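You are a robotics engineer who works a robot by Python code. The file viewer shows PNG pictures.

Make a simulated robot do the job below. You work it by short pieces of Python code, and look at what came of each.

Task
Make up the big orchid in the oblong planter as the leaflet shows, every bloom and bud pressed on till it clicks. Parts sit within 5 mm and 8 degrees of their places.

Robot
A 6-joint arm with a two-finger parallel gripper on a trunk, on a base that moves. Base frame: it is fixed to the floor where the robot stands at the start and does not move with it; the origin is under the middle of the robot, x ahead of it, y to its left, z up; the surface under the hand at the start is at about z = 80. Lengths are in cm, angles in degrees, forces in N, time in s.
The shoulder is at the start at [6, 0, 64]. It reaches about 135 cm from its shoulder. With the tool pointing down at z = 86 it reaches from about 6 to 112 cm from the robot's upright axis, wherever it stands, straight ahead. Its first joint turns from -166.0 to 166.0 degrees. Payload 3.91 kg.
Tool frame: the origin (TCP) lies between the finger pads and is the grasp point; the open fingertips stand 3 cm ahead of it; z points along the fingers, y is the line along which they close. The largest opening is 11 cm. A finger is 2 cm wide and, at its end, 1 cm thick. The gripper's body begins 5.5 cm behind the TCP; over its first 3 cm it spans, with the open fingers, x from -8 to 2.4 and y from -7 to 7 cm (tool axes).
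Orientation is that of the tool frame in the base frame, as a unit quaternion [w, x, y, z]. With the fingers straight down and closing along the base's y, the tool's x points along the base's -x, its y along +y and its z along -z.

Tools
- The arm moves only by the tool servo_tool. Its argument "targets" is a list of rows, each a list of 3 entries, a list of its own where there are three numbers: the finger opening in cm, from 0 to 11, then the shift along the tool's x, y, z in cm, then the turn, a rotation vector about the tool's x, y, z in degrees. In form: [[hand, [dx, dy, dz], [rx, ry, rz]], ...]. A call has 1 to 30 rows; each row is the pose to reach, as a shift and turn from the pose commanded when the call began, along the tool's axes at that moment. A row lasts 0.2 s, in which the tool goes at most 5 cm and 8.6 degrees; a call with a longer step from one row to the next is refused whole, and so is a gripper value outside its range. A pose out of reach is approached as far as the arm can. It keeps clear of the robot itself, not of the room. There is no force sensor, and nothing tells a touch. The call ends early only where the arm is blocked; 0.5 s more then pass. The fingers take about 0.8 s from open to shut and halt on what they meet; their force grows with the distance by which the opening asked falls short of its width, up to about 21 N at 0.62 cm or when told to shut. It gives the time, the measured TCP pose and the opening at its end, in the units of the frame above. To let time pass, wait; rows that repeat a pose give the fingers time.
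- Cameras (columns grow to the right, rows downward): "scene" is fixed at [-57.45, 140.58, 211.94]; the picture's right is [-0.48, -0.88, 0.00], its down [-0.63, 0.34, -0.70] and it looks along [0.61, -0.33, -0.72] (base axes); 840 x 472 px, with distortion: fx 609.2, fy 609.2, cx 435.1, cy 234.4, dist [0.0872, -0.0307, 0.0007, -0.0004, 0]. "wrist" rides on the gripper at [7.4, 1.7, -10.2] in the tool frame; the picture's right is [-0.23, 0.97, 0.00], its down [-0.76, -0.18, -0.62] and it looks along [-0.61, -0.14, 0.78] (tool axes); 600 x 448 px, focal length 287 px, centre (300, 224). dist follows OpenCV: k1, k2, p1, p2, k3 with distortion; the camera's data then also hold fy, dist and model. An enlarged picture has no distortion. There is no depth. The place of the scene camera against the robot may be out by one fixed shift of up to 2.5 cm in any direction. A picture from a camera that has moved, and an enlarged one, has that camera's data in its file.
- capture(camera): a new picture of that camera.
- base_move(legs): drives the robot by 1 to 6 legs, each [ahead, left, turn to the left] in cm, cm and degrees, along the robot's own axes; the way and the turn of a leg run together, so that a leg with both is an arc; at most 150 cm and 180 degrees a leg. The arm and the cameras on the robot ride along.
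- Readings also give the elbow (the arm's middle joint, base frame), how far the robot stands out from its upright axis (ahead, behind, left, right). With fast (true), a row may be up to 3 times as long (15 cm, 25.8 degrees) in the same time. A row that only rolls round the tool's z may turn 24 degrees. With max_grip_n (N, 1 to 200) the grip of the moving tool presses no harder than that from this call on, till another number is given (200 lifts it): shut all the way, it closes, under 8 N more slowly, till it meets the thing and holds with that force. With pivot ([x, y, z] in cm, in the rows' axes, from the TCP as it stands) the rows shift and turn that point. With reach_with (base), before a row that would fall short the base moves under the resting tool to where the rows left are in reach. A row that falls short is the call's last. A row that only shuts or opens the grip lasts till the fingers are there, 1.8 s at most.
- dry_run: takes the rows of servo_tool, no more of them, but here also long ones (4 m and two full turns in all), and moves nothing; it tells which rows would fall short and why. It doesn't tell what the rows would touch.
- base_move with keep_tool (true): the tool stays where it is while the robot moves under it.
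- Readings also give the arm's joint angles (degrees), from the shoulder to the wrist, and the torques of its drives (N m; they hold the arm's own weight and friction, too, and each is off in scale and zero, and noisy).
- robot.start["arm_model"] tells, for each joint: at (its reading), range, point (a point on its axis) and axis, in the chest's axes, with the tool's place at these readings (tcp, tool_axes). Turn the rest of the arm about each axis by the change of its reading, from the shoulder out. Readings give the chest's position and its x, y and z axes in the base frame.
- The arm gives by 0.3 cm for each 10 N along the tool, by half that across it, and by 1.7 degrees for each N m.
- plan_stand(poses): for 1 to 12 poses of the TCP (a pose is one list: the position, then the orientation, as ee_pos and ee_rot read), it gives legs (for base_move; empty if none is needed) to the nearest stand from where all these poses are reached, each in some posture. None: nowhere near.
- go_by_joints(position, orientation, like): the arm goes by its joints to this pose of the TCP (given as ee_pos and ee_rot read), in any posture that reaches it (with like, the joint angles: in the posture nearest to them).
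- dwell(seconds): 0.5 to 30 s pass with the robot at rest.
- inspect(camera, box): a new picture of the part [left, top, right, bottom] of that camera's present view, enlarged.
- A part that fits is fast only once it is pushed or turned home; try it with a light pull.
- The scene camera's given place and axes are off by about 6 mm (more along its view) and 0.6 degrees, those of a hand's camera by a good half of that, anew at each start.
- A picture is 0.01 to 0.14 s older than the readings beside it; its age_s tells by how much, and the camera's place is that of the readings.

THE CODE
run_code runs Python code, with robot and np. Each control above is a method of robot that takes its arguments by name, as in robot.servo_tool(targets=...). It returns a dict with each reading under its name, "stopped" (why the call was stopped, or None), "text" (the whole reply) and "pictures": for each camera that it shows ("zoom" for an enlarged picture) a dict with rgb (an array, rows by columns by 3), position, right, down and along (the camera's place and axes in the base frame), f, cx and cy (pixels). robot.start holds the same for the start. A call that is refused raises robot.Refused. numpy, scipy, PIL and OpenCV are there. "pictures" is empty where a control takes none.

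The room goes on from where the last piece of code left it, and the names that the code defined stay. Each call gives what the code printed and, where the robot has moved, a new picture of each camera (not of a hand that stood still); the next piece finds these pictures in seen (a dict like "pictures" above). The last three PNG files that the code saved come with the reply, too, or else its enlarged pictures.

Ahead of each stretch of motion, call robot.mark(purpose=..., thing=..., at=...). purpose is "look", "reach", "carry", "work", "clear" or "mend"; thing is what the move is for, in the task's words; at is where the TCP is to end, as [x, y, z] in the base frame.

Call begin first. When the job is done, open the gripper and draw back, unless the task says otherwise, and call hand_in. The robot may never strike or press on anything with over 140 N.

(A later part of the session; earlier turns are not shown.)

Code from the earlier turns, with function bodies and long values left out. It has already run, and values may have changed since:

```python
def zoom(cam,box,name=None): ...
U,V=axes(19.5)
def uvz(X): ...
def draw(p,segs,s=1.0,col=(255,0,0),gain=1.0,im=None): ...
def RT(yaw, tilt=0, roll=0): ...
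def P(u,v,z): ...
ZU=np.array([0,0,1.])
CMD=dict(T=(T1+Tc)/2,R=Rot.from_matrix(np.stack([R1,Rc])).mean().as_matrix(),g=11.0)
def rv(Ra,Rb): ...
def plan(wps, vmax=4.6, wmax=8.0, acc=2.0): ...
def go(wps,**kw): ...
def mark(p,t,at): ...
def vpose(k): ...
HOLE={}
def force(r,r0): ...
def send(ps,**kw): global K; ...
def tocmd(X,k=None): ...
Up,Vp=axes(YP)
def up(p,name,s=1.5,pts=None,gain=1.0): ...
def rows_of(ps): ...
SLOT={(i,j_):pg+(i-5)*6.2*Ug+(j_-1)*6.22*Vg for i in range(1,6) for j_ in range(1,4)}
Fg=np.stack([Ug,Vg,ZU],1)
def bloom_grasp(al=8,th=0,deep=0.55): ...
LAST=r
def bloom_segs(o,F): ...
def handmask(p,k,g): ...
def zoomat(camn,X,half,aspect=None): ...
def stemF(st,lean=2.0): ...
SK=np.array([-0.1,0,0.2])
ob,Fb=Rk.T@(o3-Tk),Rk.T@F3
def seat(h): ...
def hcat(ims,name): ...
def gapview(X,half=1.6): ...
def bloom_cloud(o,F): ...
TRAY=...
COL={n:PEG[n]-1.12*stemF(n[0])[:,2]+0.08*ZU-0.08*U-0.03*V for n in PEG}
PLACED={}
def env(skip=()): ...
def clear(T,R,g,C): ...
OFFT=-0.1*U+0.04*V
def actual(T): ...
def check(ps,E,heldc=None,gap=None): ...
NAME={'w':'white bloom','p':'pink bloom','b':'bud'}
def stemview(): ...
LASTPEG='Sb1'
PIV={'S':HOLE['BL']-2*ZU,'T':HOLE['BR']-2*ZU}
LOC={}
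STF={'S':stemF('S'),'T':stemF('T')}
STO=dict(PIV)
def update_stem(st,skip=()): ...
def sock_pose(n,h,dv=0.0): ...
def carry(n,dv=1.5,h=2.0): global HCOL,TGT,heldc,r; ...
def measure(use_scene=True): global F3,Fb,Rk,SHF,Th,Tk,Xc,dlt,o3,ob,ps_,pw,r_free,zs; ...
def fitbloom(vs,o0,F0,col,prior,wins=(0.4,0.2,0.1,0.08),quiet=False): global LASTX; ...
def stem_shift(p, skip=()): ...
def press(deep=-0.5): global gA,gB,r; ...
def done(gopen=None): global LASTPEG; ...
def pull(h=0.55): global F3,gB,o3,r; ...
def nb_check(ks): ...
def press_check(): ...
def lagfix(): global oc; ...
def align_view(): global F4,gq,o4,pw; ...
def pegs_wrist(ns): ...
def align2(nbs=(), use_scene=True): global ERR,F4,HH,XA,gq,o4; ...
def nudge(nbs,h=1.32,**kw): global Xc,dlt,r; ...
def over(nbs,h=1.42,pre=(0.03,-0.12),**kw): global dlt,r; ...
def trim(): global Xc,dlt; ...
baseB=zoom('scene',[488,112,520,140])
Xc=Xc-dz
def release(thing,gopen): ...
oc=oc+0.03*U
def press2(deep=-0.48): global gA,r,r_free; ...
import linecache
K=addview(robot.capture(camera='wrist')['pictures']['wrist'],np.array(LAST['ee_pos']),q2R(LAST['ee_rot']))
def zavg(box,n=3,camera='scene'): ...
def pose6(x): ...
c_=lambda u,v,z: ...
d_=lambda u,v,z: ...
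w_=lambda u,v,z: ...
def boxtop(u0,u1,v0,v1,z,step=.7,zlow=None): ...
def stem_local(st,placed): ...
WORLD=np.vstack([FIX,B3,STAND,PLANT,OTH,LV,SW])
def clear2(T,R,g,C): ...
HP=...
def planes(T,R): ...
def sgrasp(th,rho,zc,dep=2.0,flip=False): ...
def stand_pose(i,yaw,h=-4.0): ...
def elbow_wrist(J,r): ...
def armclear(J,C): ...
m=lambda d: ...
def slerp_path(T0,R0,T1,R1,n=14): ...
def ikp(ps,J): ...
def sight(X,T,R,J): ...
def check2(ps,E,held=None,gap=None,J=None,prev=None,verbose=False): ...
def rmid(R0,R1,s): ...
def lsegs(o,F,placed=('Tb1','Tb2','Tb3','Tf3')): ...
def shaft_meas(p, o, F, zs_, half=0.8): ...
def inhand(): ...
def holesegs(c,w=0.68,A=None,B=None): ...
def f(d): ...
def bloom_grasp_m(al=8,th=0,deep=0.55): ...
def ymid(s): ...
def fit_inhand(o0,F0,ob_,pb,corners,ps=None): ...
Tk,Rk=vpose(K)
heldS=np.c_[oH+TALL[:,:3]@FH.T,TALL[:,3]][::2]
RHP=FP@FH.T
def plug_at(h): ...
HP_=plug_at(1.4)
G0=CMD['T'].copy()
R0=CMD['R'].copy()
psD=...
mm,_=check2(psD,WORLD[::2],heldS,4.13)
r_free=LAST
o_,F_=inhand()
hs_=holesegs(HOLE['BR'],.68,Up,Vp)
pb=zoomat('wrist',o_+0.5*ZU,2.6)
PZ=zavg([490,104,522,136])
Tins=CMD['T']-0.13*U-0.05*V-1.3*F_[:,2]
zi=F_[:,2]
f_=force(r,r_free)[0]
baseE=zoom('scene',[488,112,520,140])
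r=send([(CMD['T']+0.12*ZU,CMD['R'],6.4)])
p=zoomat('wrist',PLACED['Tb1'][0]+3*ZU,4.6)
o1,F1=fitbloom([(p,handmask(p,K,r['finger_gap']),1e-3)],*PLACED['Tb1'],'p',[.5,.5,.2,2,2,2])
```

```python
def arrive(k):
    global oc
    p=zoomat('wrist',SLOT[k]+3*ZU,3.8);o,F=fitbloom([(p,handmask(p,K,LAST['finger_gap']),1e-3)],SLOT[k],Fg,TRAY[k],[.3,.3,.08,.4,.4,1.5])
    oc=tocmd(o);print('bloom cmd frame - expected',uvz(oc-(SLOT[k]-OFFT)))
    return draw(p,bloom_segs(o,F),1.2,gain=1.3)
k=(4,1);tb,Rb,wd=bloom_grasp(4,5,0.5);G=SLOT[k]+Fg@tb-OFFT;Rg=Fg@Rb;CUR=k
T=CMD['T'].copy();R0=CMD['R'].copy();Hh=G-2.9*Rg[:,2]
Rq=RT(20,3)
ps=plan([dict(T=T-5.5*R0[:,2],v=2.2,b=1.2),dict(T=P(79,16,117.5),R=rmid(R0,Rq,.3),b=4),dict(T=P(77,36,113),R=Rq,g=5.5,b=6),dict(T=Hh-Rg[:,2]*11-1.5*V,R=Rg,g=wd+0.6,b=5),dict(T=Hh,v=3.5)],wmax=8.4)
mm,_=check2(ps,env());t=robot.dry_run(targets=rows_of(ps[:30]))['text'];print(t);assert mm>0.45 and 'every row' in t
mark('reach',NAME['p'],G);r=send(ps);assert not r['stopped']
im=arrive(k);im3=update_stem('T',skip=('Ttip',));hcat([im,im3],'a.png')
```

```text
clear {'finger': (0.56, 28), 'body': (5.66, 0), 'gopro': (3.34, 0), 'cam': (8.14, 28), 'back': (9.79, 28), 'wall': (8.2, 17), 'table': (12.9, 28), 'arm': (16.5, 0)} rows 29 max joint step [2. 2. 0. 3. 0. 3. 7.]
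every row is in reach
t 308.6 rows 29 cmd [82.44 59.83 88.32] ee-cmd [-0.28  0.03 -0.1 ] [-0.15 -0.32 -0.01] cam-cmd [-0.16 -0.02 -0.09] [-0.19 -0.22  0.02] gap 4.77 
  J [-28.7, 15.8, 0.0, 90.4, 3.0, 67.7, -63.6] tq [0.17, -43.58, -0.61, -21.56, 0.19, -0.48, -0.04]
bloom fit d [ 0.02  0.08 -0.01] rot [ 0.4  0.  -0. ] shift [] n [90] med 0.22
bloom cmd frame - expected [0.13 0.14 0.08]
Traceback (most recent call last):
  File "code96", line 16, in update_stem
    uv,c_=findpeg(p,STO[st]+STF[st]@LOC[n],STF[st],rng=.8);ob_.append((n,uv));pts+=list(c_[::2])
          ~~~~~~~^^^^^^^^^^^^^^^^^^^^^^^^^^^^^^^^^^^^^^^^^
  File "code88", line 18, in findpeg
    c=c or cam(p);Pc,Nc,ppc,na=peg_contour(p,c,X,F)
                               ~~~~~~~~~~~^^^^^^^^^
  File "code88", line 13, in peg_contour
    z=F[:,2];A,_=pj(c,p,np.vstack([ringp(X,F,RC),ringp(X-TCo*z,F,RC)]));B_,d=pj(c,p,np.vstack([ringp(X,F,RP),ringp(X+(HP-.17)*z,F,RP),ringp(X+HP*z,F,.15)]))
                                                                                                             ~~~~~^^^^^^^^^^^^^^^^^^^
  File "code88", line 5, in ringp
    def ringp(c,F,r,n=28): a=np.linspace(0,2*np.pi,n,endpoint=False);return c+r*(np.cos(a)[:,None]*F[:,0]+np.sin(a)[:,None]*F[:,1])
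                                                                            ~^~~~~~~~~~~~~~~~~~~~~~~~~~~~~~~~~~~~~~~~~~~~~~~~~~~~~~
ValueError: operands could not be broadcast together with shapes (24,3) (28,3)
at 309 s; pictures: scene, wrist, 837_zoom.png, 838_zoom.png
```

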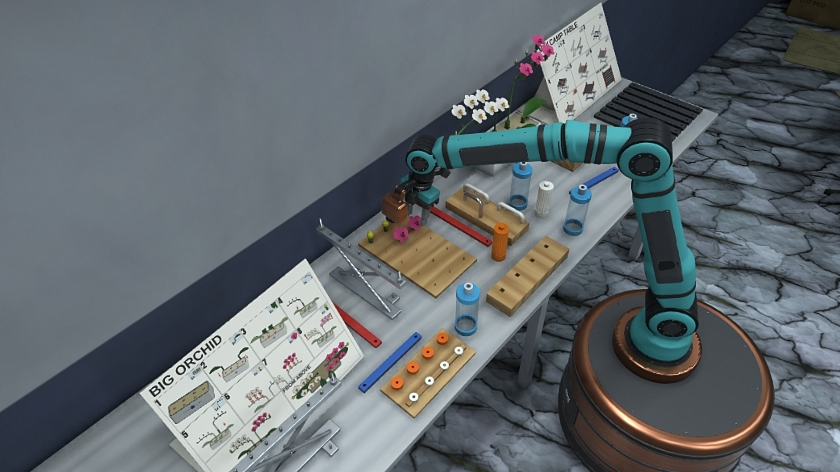

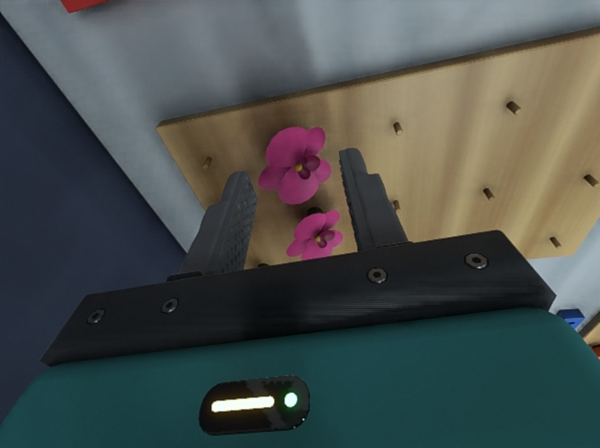

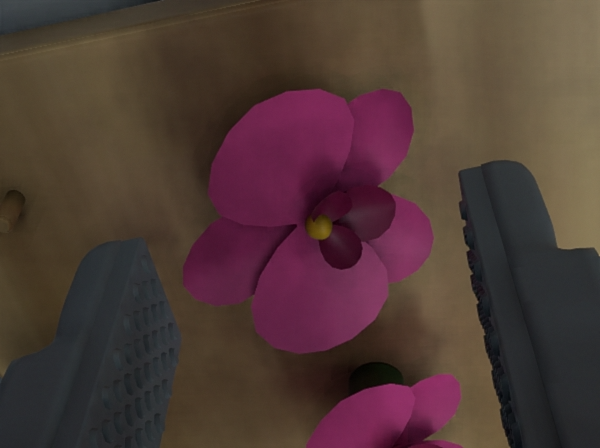

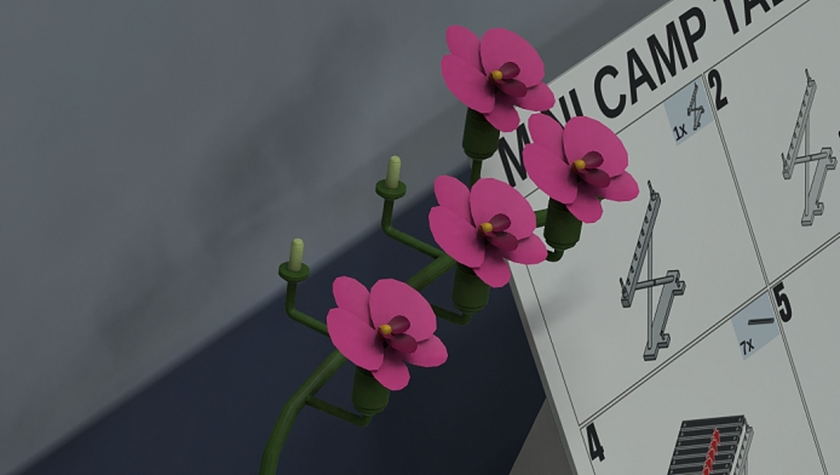

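```python
import re,ast,types
cells={k:''.join(v[2]) for k,v in linecache.cache.items() if k.startswith('code') and len(v)>2}
print([l for k,v in cells.items() for l in v.split('\n') if re.search(r'\bHP\b *[=,]',l) and int(k[4:])<100][:5])
def assigned(src):
    s=set()
    for n in ast.parse(src).body:
        if isinstance(n,ast.FunctionDef): s.add(n.name);continue
        for x in ast.walk(n):
            if isinstance(x,ast.Name) and isinstance(x.ctx,ast.Store): s.add(x.id)
    return s
new=set().union(*[assigned(v) for k,v in cells.items() if int(k[4:])>=155])
def names(co): return set(co.co_names).union(*[names(c) for c in co.co_consts if isinstance(c,types.CodeType)])
for nme,fn in list(globals().items()):
    if isinstance(fn,types.FunctionType) and fn.__code__.co_filename.startswith('code') and int(fn.__code__.co_filename[4:])<155:
        c=(names(fn.__code__)&new)-{'T','r','K'}
        if c: print(nme,c)
```

```text
['RC,TCo,HP,RP=0.55,0.14,1.12,0.225']
solve {'FP', 'x'}
fitchain {'x'}
wc {'c_'}
fitpose {'x'}
ik {'r_', 'x'}
fitbloom {'x'}
hull_samples {'r_'}
peg_contour {'HP'}
look {'Tk', 'Rk', 'ps_', 'pw'}
bloom_cloud {'c_'}
to_pick {'tb', 'G', 'wd', 'Rg', 'CUR'}
update_stem {'r_', 'x'}
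do_grip {'Tk', 'tb', 'G', 'wd', 'Rg', 'Rk', 'CUR'}
carry {'CUR'}
measure {'Tk', 'pw', 'ps_', 'Rk', 'r_free'}
_fb {'x'}
press {'r_free'}
pull {'r_free'}
done {'wd'}
nb_check {'tb', 'Rg'}
align_view {'pw'}
press2 {'r_free'}
at 309 s; pictures: none, as the robot has not moved
```

```python
HPTS=HP;HP=1.12
def planes(T,R):
    X=T+HPTS@R.T;W=T-20.5*R[:,2];return dict(wall=round(98.5-max((X@U).max(),W@U+5.3),1),table=round(min(X[:,2].min(),W[2]-6)-80,1))
OFFP=-0.30*U-0.16*V-0.15*ZU;OFFT=-0.17*U-0.0*V-0.08*ZU
im3=update_stem('T',skip=('Ttip',));hcat([im,im3],'a.png');_=nb_check([])
```

```text
stem T pitch/roll/yaw [-0.1 -0.2  0. ] shift [-0.01 -0.01  0.02] {'Tf1': 0.0, 'Tf2': 0.03}
own [0.21, 0.17, 0.21, 0.24, 0.26]
at 309 s; pictures: a.png
```

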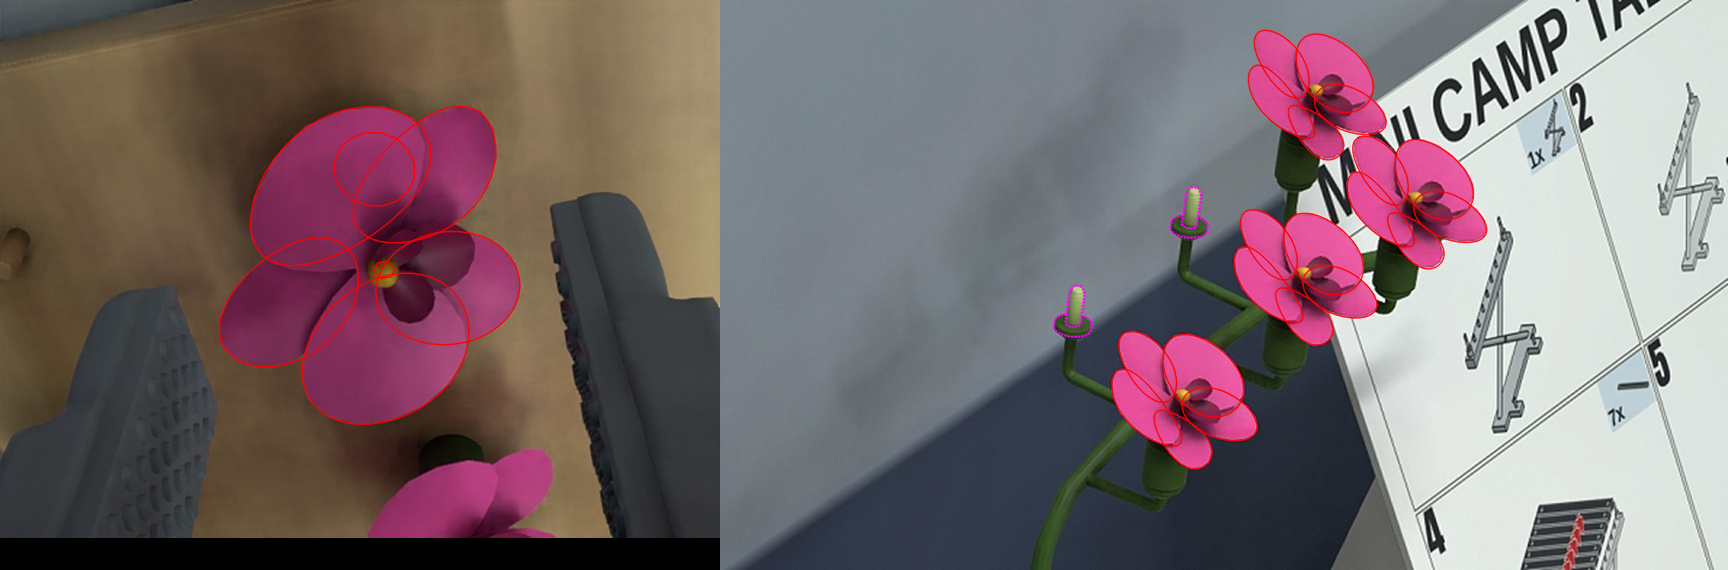

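```python
def do_grip(fn=15):
    global G,r,ob,Fb,Tk,Rk
    G=oc+Fg@tb;r0=LAST;mark('reach',NAME[TRAY[CUR]],G)
    r=send(plan([dict(T=G,v=1.3)])+[(G,Rg,0)],max_grip_n=fn);print('force',force(r,r0)[0],'width',round(wd,2))
    p=zoomat('wrist',SLOT[CUR]+3*ZU,3.6)
    o2,F2=fitbloom([(p,handmask(p,K,r['finger_gap']),1e-3)],SLOT[CUR],Fg,TRAY[CUR],[.3,.3,.2,5,5,5])
    Tk,Rk=vpose(K);ob,Fb=Rk.T@(o2-Tk),Rk.T@F2
    return draw(p,bloom_segs(o2,F2),1.2,gain=1.3)
oc=oc+0.04*U
im=do_grip();hcat([im],'a.png')
```

```text
t 310.5 rows 4 cmd [82.81 60.22 85.52] ee-cmd [-0.32 -0.08 -0.09] [-0.11 -0.06 -0.02] cam-cmd [-0.35 -0.02 -0.01] [-0.24  0.04 -0.05] gap 4.04 
  J [-28.9, 16.9, 0.0, 91.8, 2.8, 65.3, -63.4] tq [-0.07, -45.16, -1.01, -21.51, 0.16, -0.41, -0.04]
force [ 0.6  0.  -0.6] width 4.16
bloom fit d [-0.05  0.07  0.03] rot [ 0.5 -0.4 -0.2] shift [] n [65] med 0.33
at 311 s; pictures: scene, wrist, a.png
```

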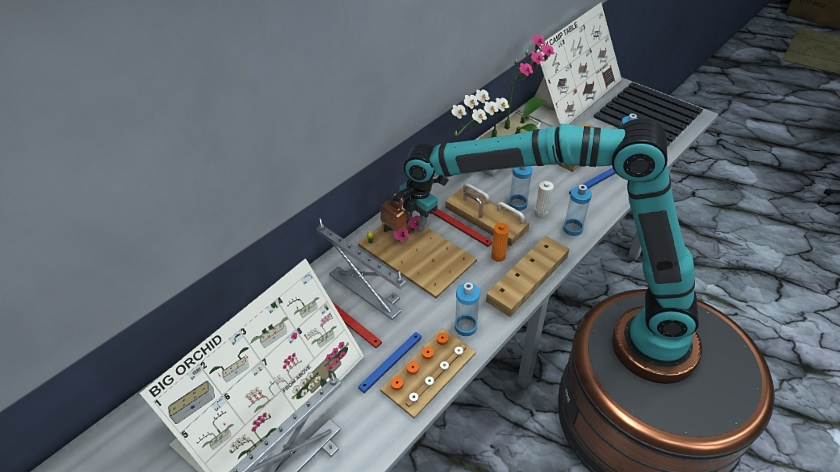

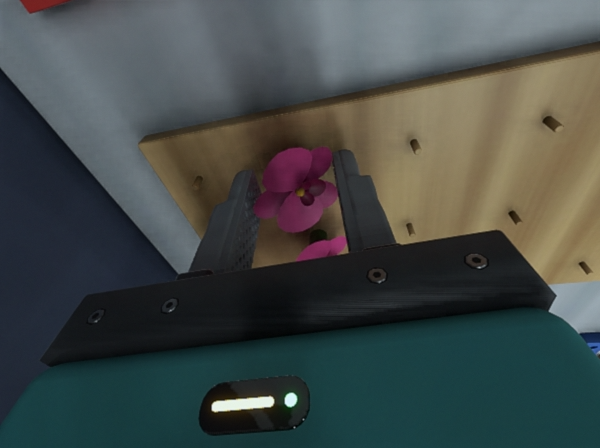

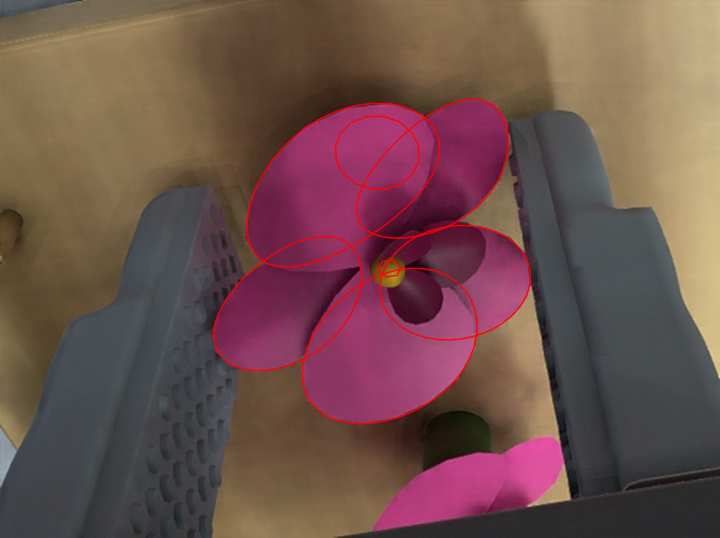

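```python
carry('Tf2');assert not LAST['stopped'];measure();press_check()
```

```text
clearance {'finger': (0.69, 19), 'body': (8.38, 0), 'gopro': (6.05, 0), 'cam': (7.67, 0), 'held': (1.3, 19), 'wall': (np.float64(2.2), 19)} rows 20
t 315.9 rows 21 cmd [ 90.96  -0.22 115.75] ee-cmd [-0.13 -0.21 -0.29] [-0.18 -0.07 -0.  ] cam-cmd [-0.13 -0.1  -0.41] [-0.1  -0.09 -0.02] gap 4.04 
  J [18.5, 21.6, 0.0, 53.2, 7.6, 103.6, -106.5] tq [0.06, -48.75, -0.98, -20.38, 0.4, -0.28, -0.08]
bloom fit d [ 0.01  0.01 -0.01] rot [-0.3  0.2  0. ] shift [ 0.08 -0.22] n [64, 28] med 0.27
peg model [ 90.77  -1.45 109.22] stereo [ 90.75  -1.38 108.97] [0.0, 0.02] wrist+height [ 90.73  -1.43 109.07] scene peg off [0.8 1.9]
move [-0.18 -1.37 -2.04] misalign [-0.2  0.3  0.1]
clearance {'finger': (0.67, 0), 'body': (6.39, 5), 'gopro': (6.92, 5), 'cam': (10.12, 5), 'wall': (np.float64(2.3), 0)} rows 6
at 316 s; pictures: scene, wrist, a.png
```

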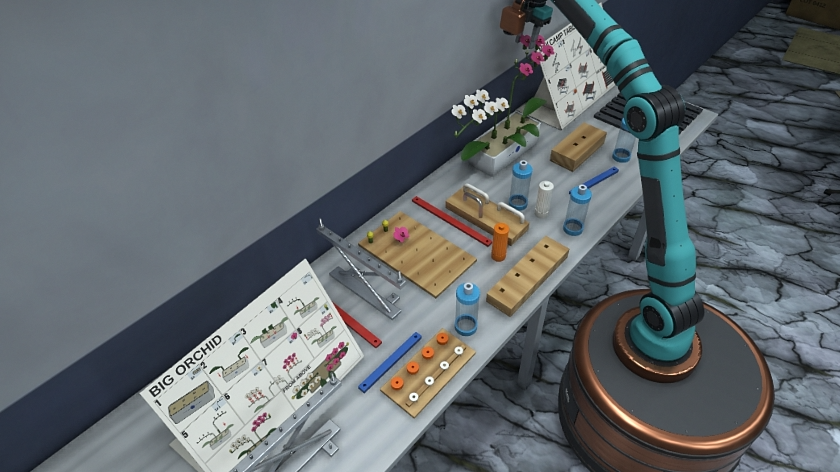

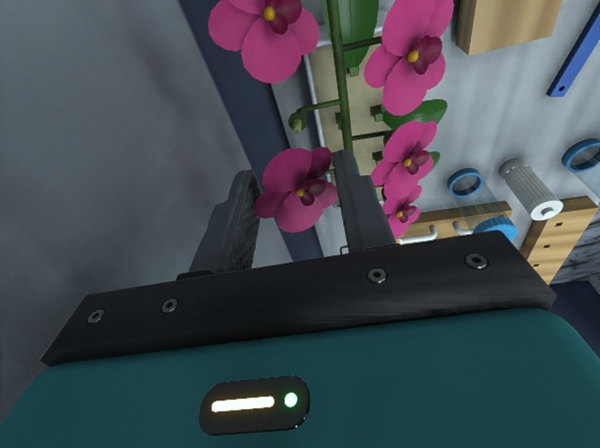

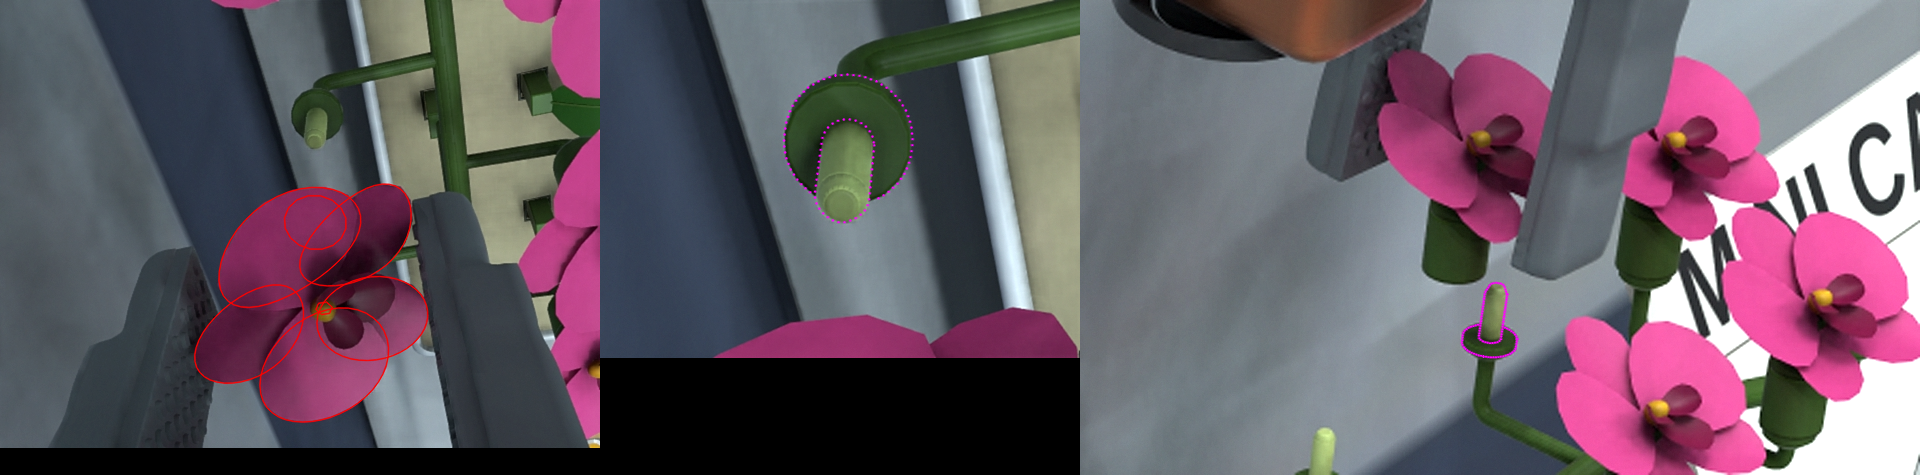

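```python
over([],pre=(0.0,-0.16))
```

```text
bloom fit d [-0.  0. -0.] rot [ 0.3 -0.3 -0.1] shift [-0.03 -0.21] n [64, 30] med 0.23
stereo [-0.06  0.04  0.  ] h 1.54 [0.01, 0.03]
wrist+height [-0.03  0.12  0.  ] h 1.4 
neighbours [-0.12 -0.08 -0.  ] h 1.52
at 317 s; pictures: scene, wrist, a.png
```

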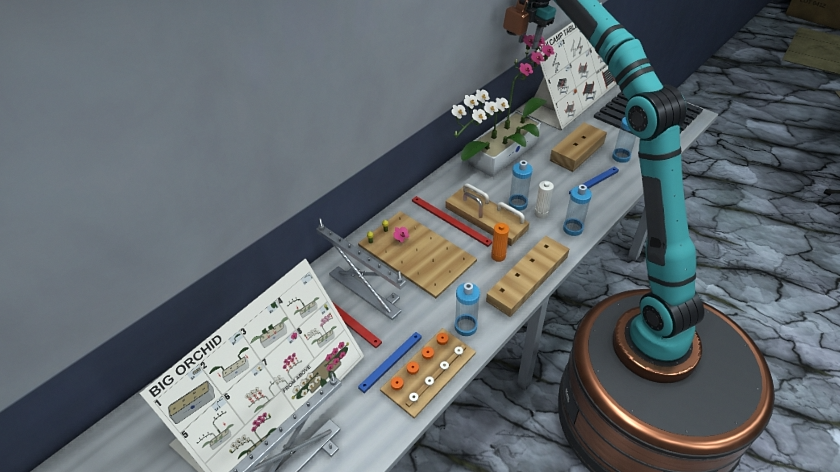

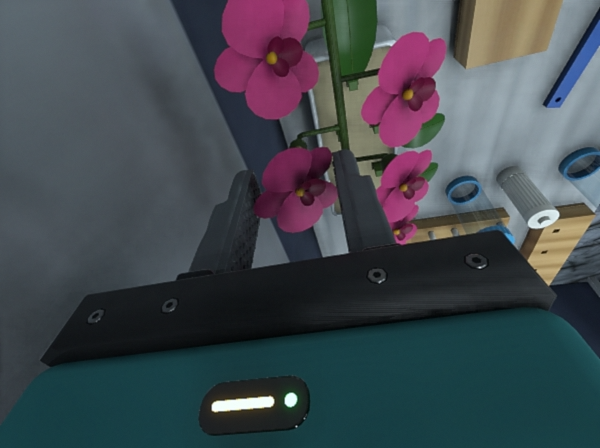

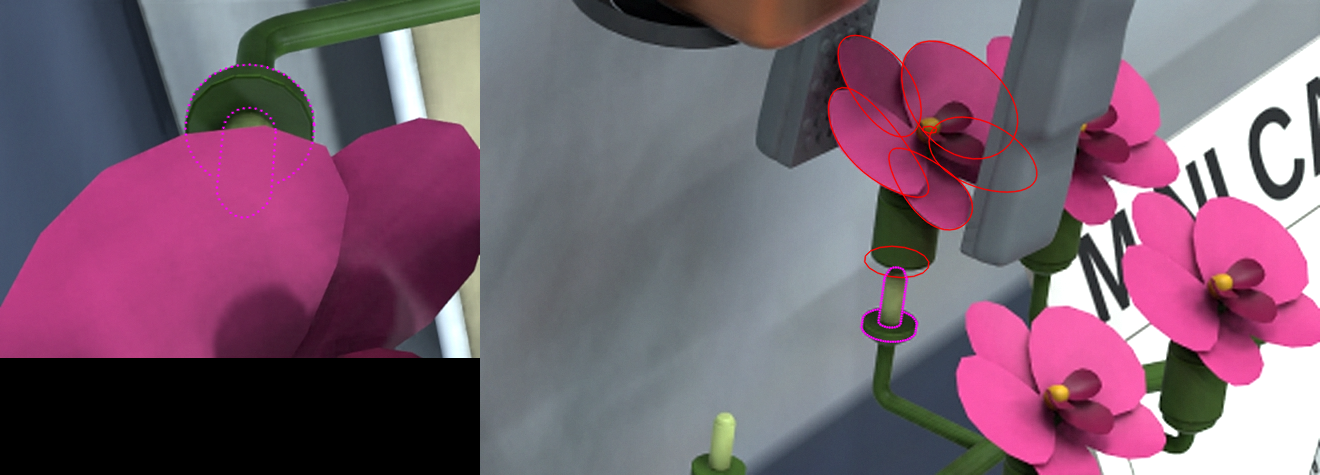

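```python
trim()
if press2(-0.46): pull(0.42)
```

```text
engaged [-3.8  0.7 -0.6] [-0.25 -0.16 -0.07]
pressed [ 1.4 -1.8  8.5] give 0.33
pull [-2.5  0.2  0.1]
pegs moved [('Tf1', [0.06, -0.24]), ('Ttip', [-0.29, -0.49])]
bloom fit d [-0.    0.01 -0.01] rot [ 0.8 -0.6  0.3] shift [] n [65] med 0.27
bloom vs stem [ 0.6 -0.3  0.4] foot moved [0.   0.1  0.57]
at 320 s; pictures: scene, wrist, b.png
```

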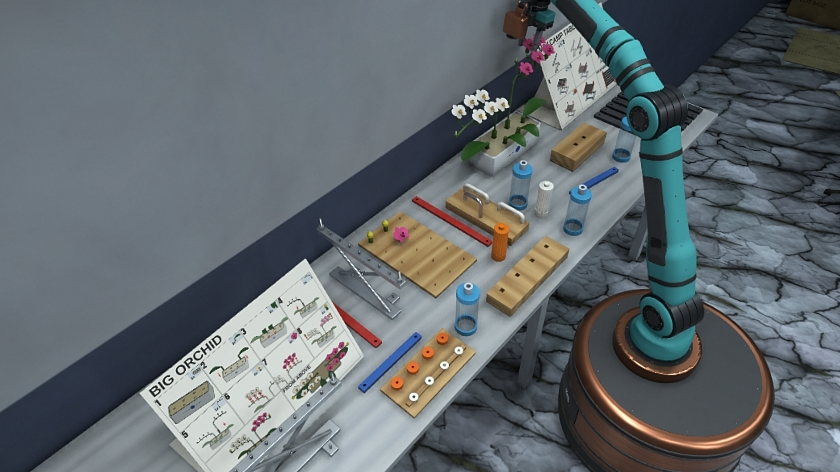

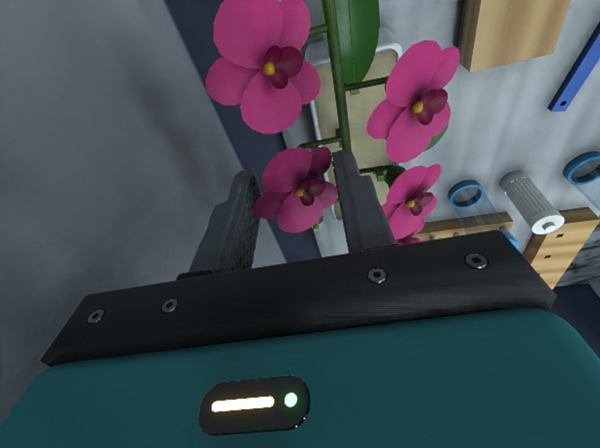

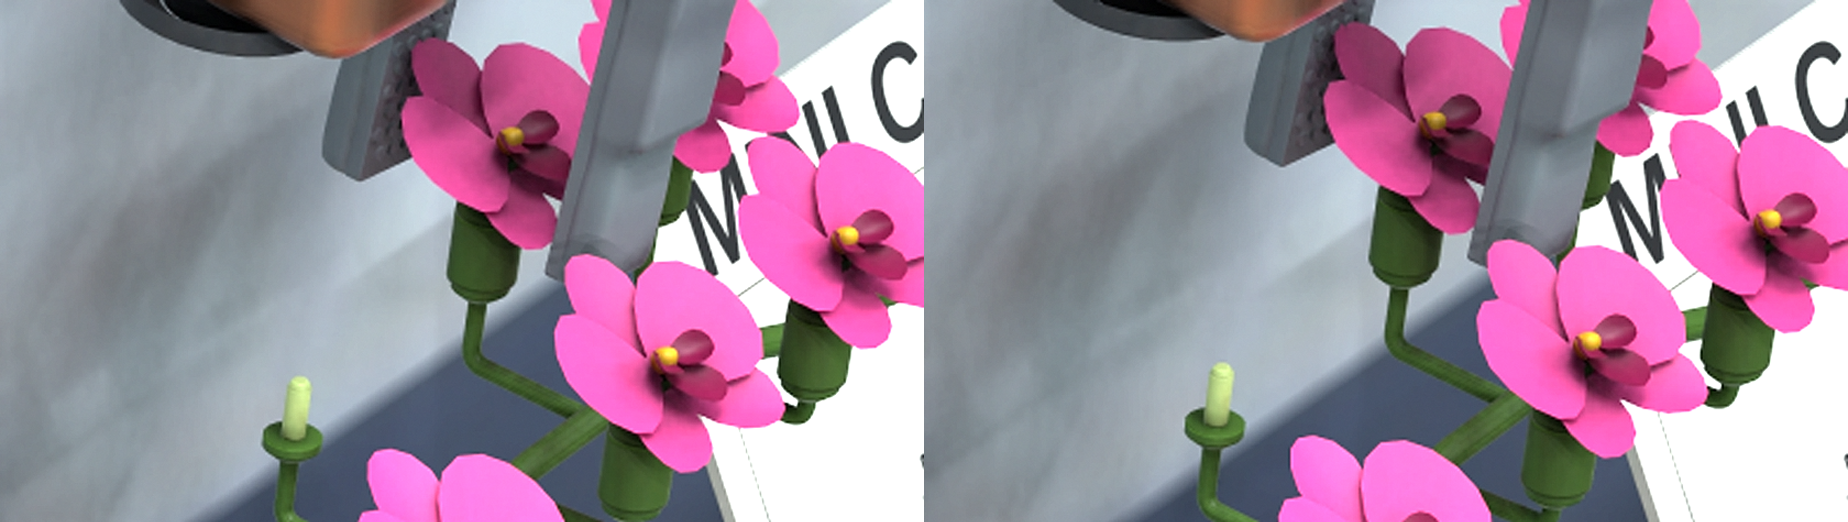

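```python
def freecheck():
    n=LASTPEG;g=LAST['finger_gap'];p=zoomat('wrist',PLACED[n][0]+3*ZU,4.6)
    o1,F1=fitbloom([(p,handmask(p,K,g),1e-3)],*PLACED[n],'p',[.5,.5,.2,2,2,2]);Tk,Rk=vpose(K);X=(bloom_cloud(o1,F1)[:,:3]-Tk)@Rk
    print('gap',g,'room to pads: front',round(g/2-X[:,1].max(),2),'back',round(g/2+X[:,1].min(),2))
    return hcat([draw(p,bloom_segs(o1,F1),1.1,gain=1.5),up(gapview(Xc),None,1.2,gain=1.8)],'a.png')
E=env()
for g in(4.8,5.0,5.2,5.4): print(g,[clear(actual(seat(-0.1)+0.08*U-CMD['R'][:,2]*d),CMD['R'],g,E)['finger'] for d in(0,.5,1,1.5,2,3)])
done(5.2);_=freecheck()
```

```text
4.8 [0.81, 0.81, 0.81, 0.81, 0.83, 1.36]
5.0 [0.71, 0.71, 0.71, 0.71, 0.73, 1.34]
5.2 [0.61, 0.61, 0.61, 0.61, 0.63, 1.29]
5.4 [0.51, 0.51, 0.51, 0.51, 0.54, 1.25]
upright shift 0.07
bloom fit d [ 0.03  0.08 -0.16] rot [ 0.3 -0.   0.4] shift [] n [90] med 0.19
gap 5.25 room to pads: front 0.51 back 0.61
at 322 s; pictures: scene, wrist, a.png
```

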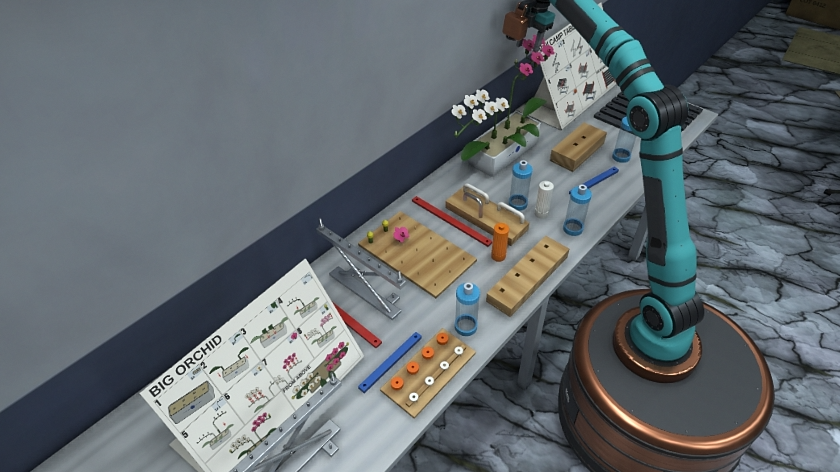

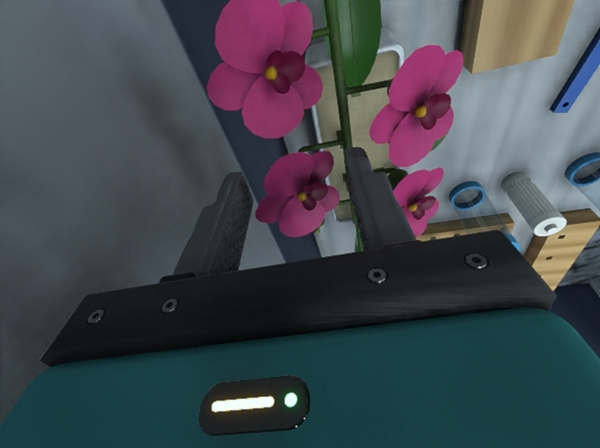

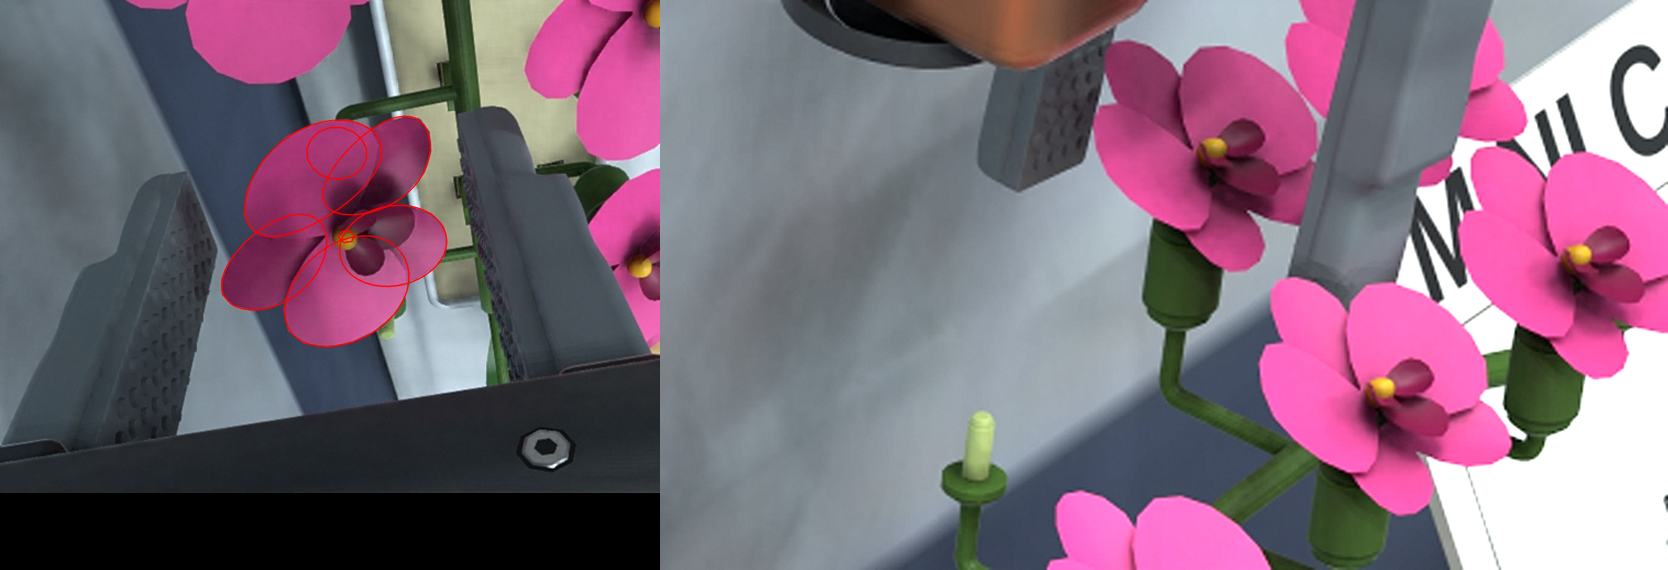

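```python
def liftcheck(d=3.2):
    global r
    r=go([dict(T=CMD['T']-d*CMD['R'][:,2],v=1.2)],acc=1.5,quiet=True)
    b=zoom('scene',[488,112,520,140]);hcat([up(baseE,None,0.8,gain=1.3),up(b,None,0.8,gain=1.3),up(gapview(Xc+2*ZU),None,0.7,gain=1.8)],'a.png')
liftcheck()
```

```text
at 323 s; pictures: scene, wrist, a.png
```

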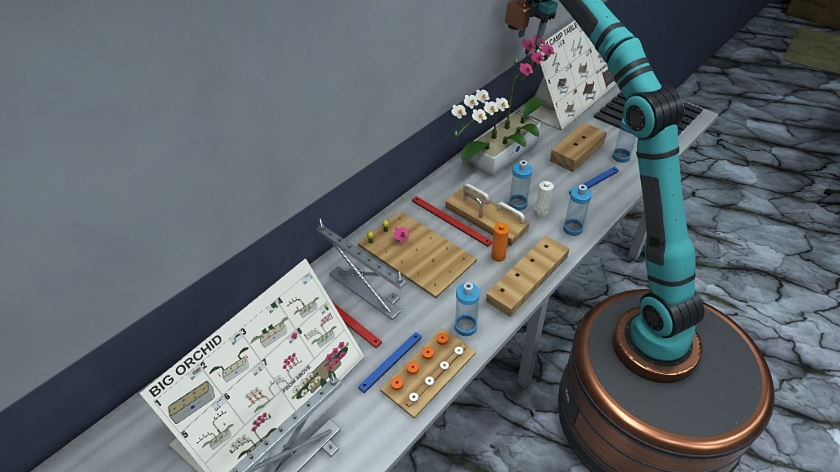

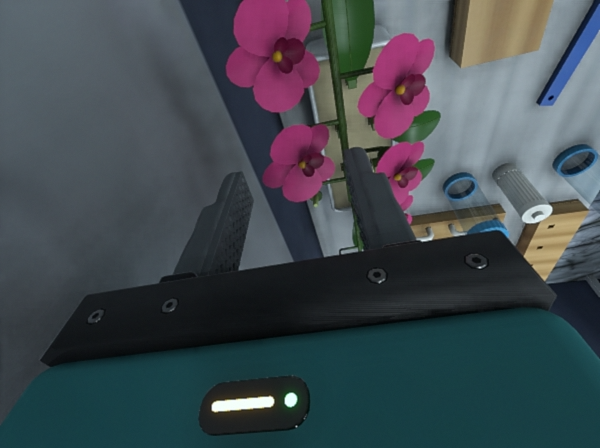

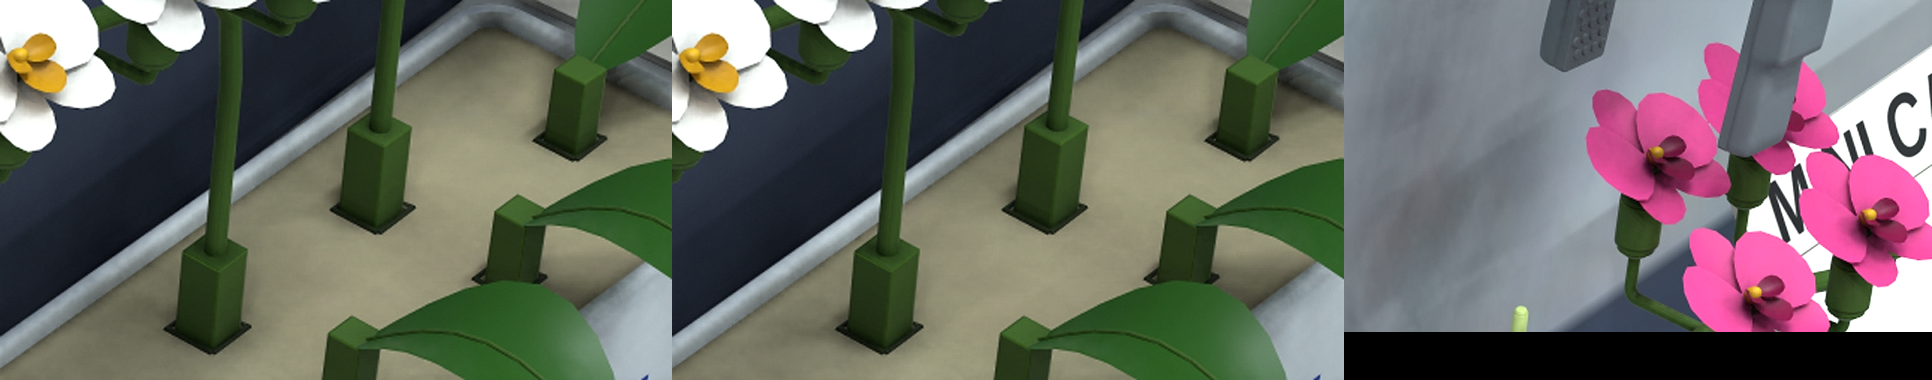

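```python
def gstep(ps,g,frac=0.5):
    i=int(len(ps)*frac);g0=CMD['g'];return [(T,R,g0 if j<i else g) for j,(T,R,_) in enumerate(ps)]
k=(4,2);tb,Rb,wd=bloom_grasp(4,5,0.5);G=SLOT[k]+Fg@tb-OFFT+0.1*U;Rg=Fg@Rb;CUR=k
T=CMD['T'].copy();R0=CMD['R'].copy();Hh=G-2.9*Rg[:,2]
ps=gstep(plan([dict(T=T-2.8*R0[:,2],v=2.6,b=1.4),dict(T=P(85,36,116),b=8),dict(T=Hh-Rg[:,2]*11-1.5*V,R=Rg,b=6),dict(T=Hh,v=3.5)]),wd+0.65)
mm,_=check2(ps,env());assert mm>0.4
mark('reach',NAME['p'],G);r=send(ps);assert not r['stopped']
im=arrive(k);im3=update_stem('T',skip=('Ttip',));hcat([im,im3],'a.png');_=nb_check([])
```

```text
clear {'finger': (0.63, 20), 'body': (8.95, 20), 'gopro': (8.04, 20), 'cam': (12.44, 20), 'back': (9.87, 20), 'wall': (2.6, 0), 'table': (12.9, 20), 'arm': (17.0, 20)} rows 21 max joint step [4. 3. 0. 5. 0. 3. 4.]
t 328.2 rows 21 cmd [82.49 66.09 88.4 ] ee-cmd [-0.14  0.07 -0.12] [ 0.1   0.05 -0.29] cam-cmd [-0.27  0.06 -0.15] [-0.09  0.08 -0.28] gap 4.84 
  J [-32.8, 18.9, 0.0, 85.9, 2.2, 68.8, -59.3] tq [0.17, -48.24, -0.4, -21.07, 0.26, -0.47, -0.09]
bloom fit d [ 0.03  0.06 -0.02] rot [0.2 0.1 0.1] shift [] n [90] med 0.2
bloom cmd frame - expected [0.06 0.01 0.03]
stem T pitch/roll/yaw [-0.1 -0.2  0. ] shift [-0.01 -0.01  0.04] {'Tf1': 0.01}
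own [0.38, 0.32, 0.31, 0.28, 0.29]
at 328 s; pictures: scene, wrist, a.png
```

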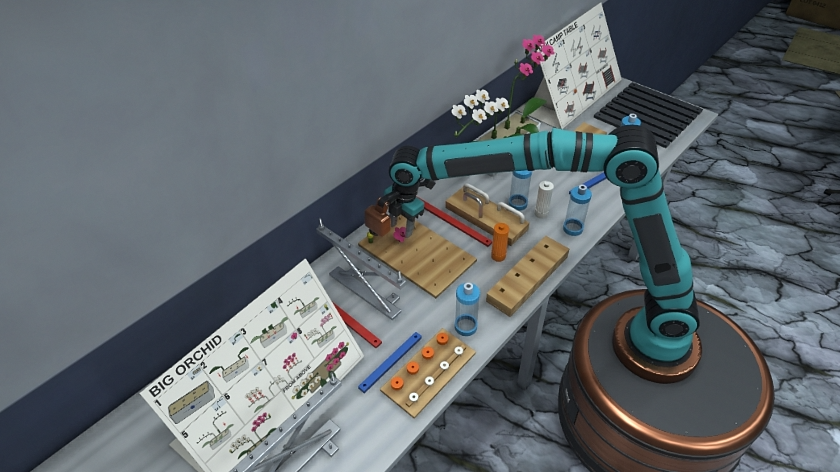

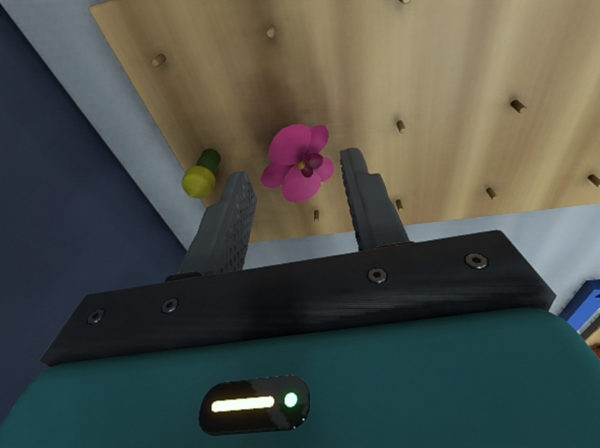

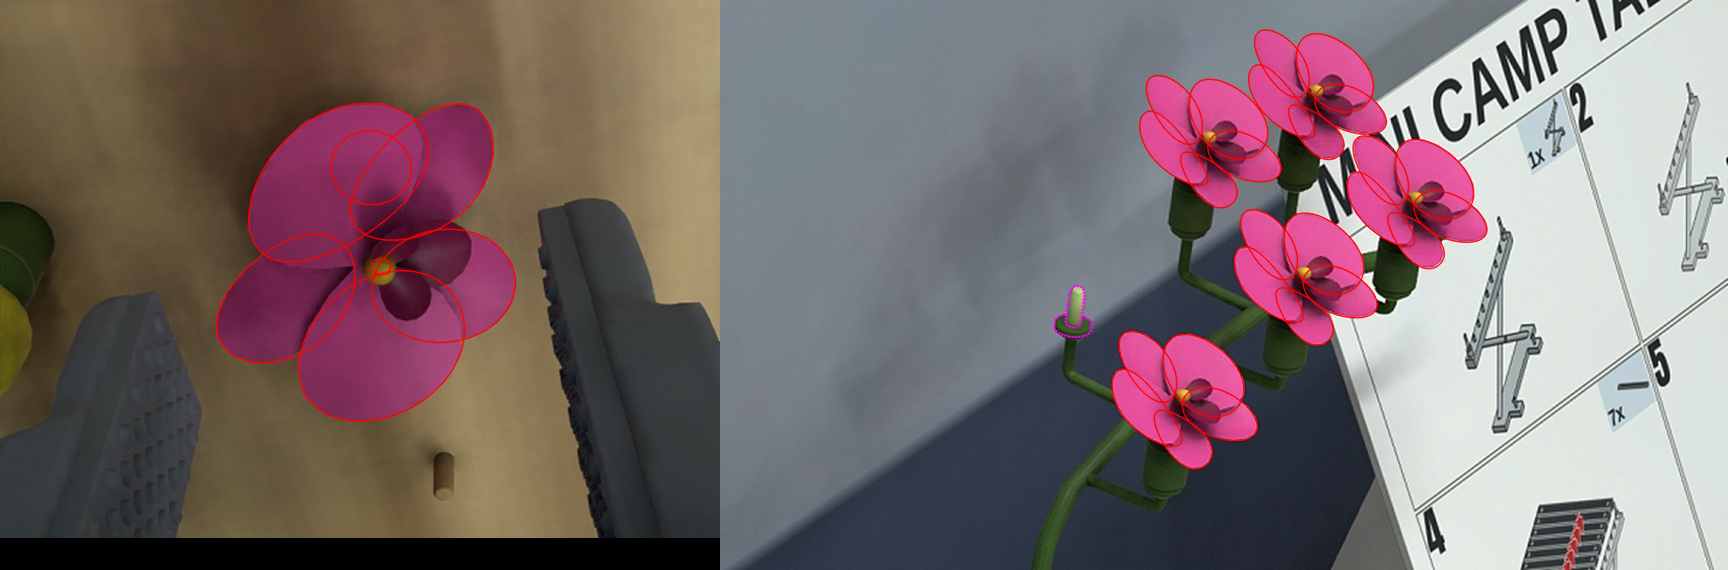

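```python
oc=oc+0.03*U
mm=check(plan([dict(T=oc+Fg@tb,v=1.3)]),env([CUR]));assert mm>0.4
im=do_grip();hcat([im],'a.png')
```

```text
clearance {'finger': (1.59, 2), 'body': (6.21, 2), 'gopro': (5.69, 2), 'cam': (10.87, 2), 'wall': (np.float64(10.3), 2)} rows 3
t 334.3 rows 4 cmd [82.68 66.35 85.55] ee-cmd [-0.23 -0.15  0.04] [-0.25  0.15 -0.28] cam-cmd [-0.35 -0.23 -0.02] [-0.13  0.26 -0.32] gap 4.0 
  J [-32.8, 19.7, 0.0, 87.7, 2.2, 66.5, -59.4] tq [0.33, -48.37, -1.27, -21.89, 0.22, -0.45, -0.08]
force [-2.5 -1.4 -0.1] width 4.16
bloom fit d [0.01 0.04 0.12] rot [0.3 0.8 0.4] shift [] n [62] med 0.33
at 334 s; pictures: scene, wrist, a.png
```

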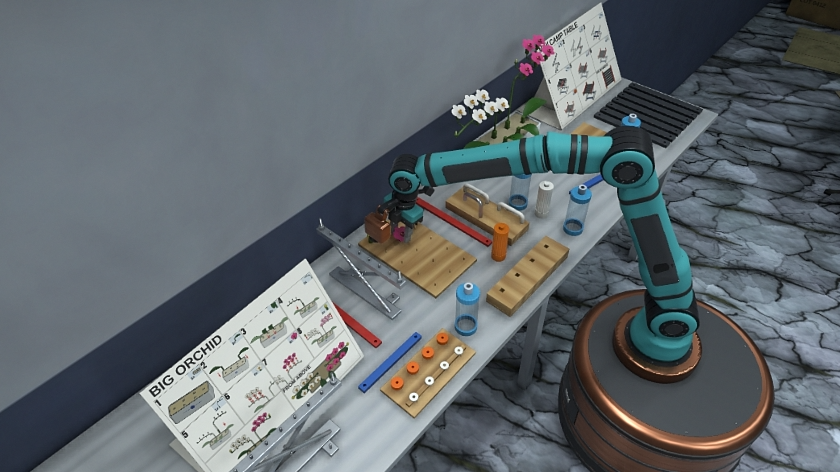

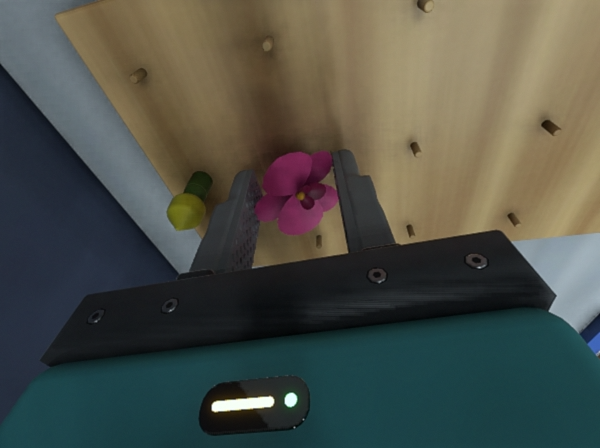

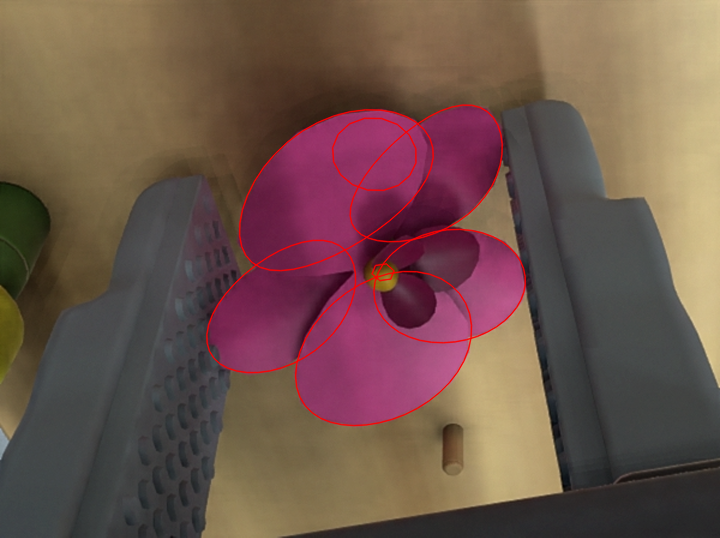

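```python
carry('Tf1');assert not LAST['stopped'];measure();press_check()
```

```text
clearance {'finger': (1.19, 19), 'body': (7.29, 19), 'gopro': (7.18, 0), 'cam': (10.29, 19), 'held': (1.3, 19), 'wall': (np.float64(2.4), 19)} rows 20
t 341.8 rows 21 cmd [ 90.9    5.16 114.87] ee-cmd [-0.33  0.13  0.04] [-0.07 -0.25 -0.26] cam-cmd [-0.35  0.11  0.  ] [-0.14 -0.09 -0.32] gap 3.99 
  J [14.6, 18.5, 0.0, 58.6, 7.6, 99.5, -103.1] tq [0.14, -45.87, -0.82, -20.7, 0.36, -0.35, -0.06]
bloom fit d [ 0.01 -0.    0.02] rot [-0.  -0.1  0.1] shift [ 0.06 -0.11] n [61, 30] med 0.19
Traceback (most recent call last):
  File "code97", line 25, in measure
    p2=zoomat('wrist',COL[n]+0.5*ZU,1.5);uw,cw=findpeg(p2,COL[n],F,rng=.6);us,cs_=findpeg(ps_,COL[n],F,rng=.3)
                                               ~~~~~~~^^^^^^^^^^^^^^^^^^^^
  File "code88", line 18, in findpeg
    c=c or cam(p);Pc,Nc,ppc,na=peg_contour(p,c,X,F)
           ~~~^^^
  File "code21", line 13, in cam
    T,R=vpose(key(p));return T+R@(ttc+c[6:9]),R@Rtc@Rot.from_rotvec(np.radians(c[9:12])).as_matrix()
        ~~~~~^^^^^^^^
  File "code21", line 9, in vpose
    w=VIEW[k];return w['T']+w['d'][:3],w['R']@Rot.from_rotvec(np.radians(w['d'][3:])).as_matrix()
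      ~~~~^^^
KeyError: (np.float64(84.09), np.float64(26.38), np.float64(124.06))
at 342 s; pictures: scene, wrist, 901_zoom.png, 902_zoom.png, 903_zoom.png
```

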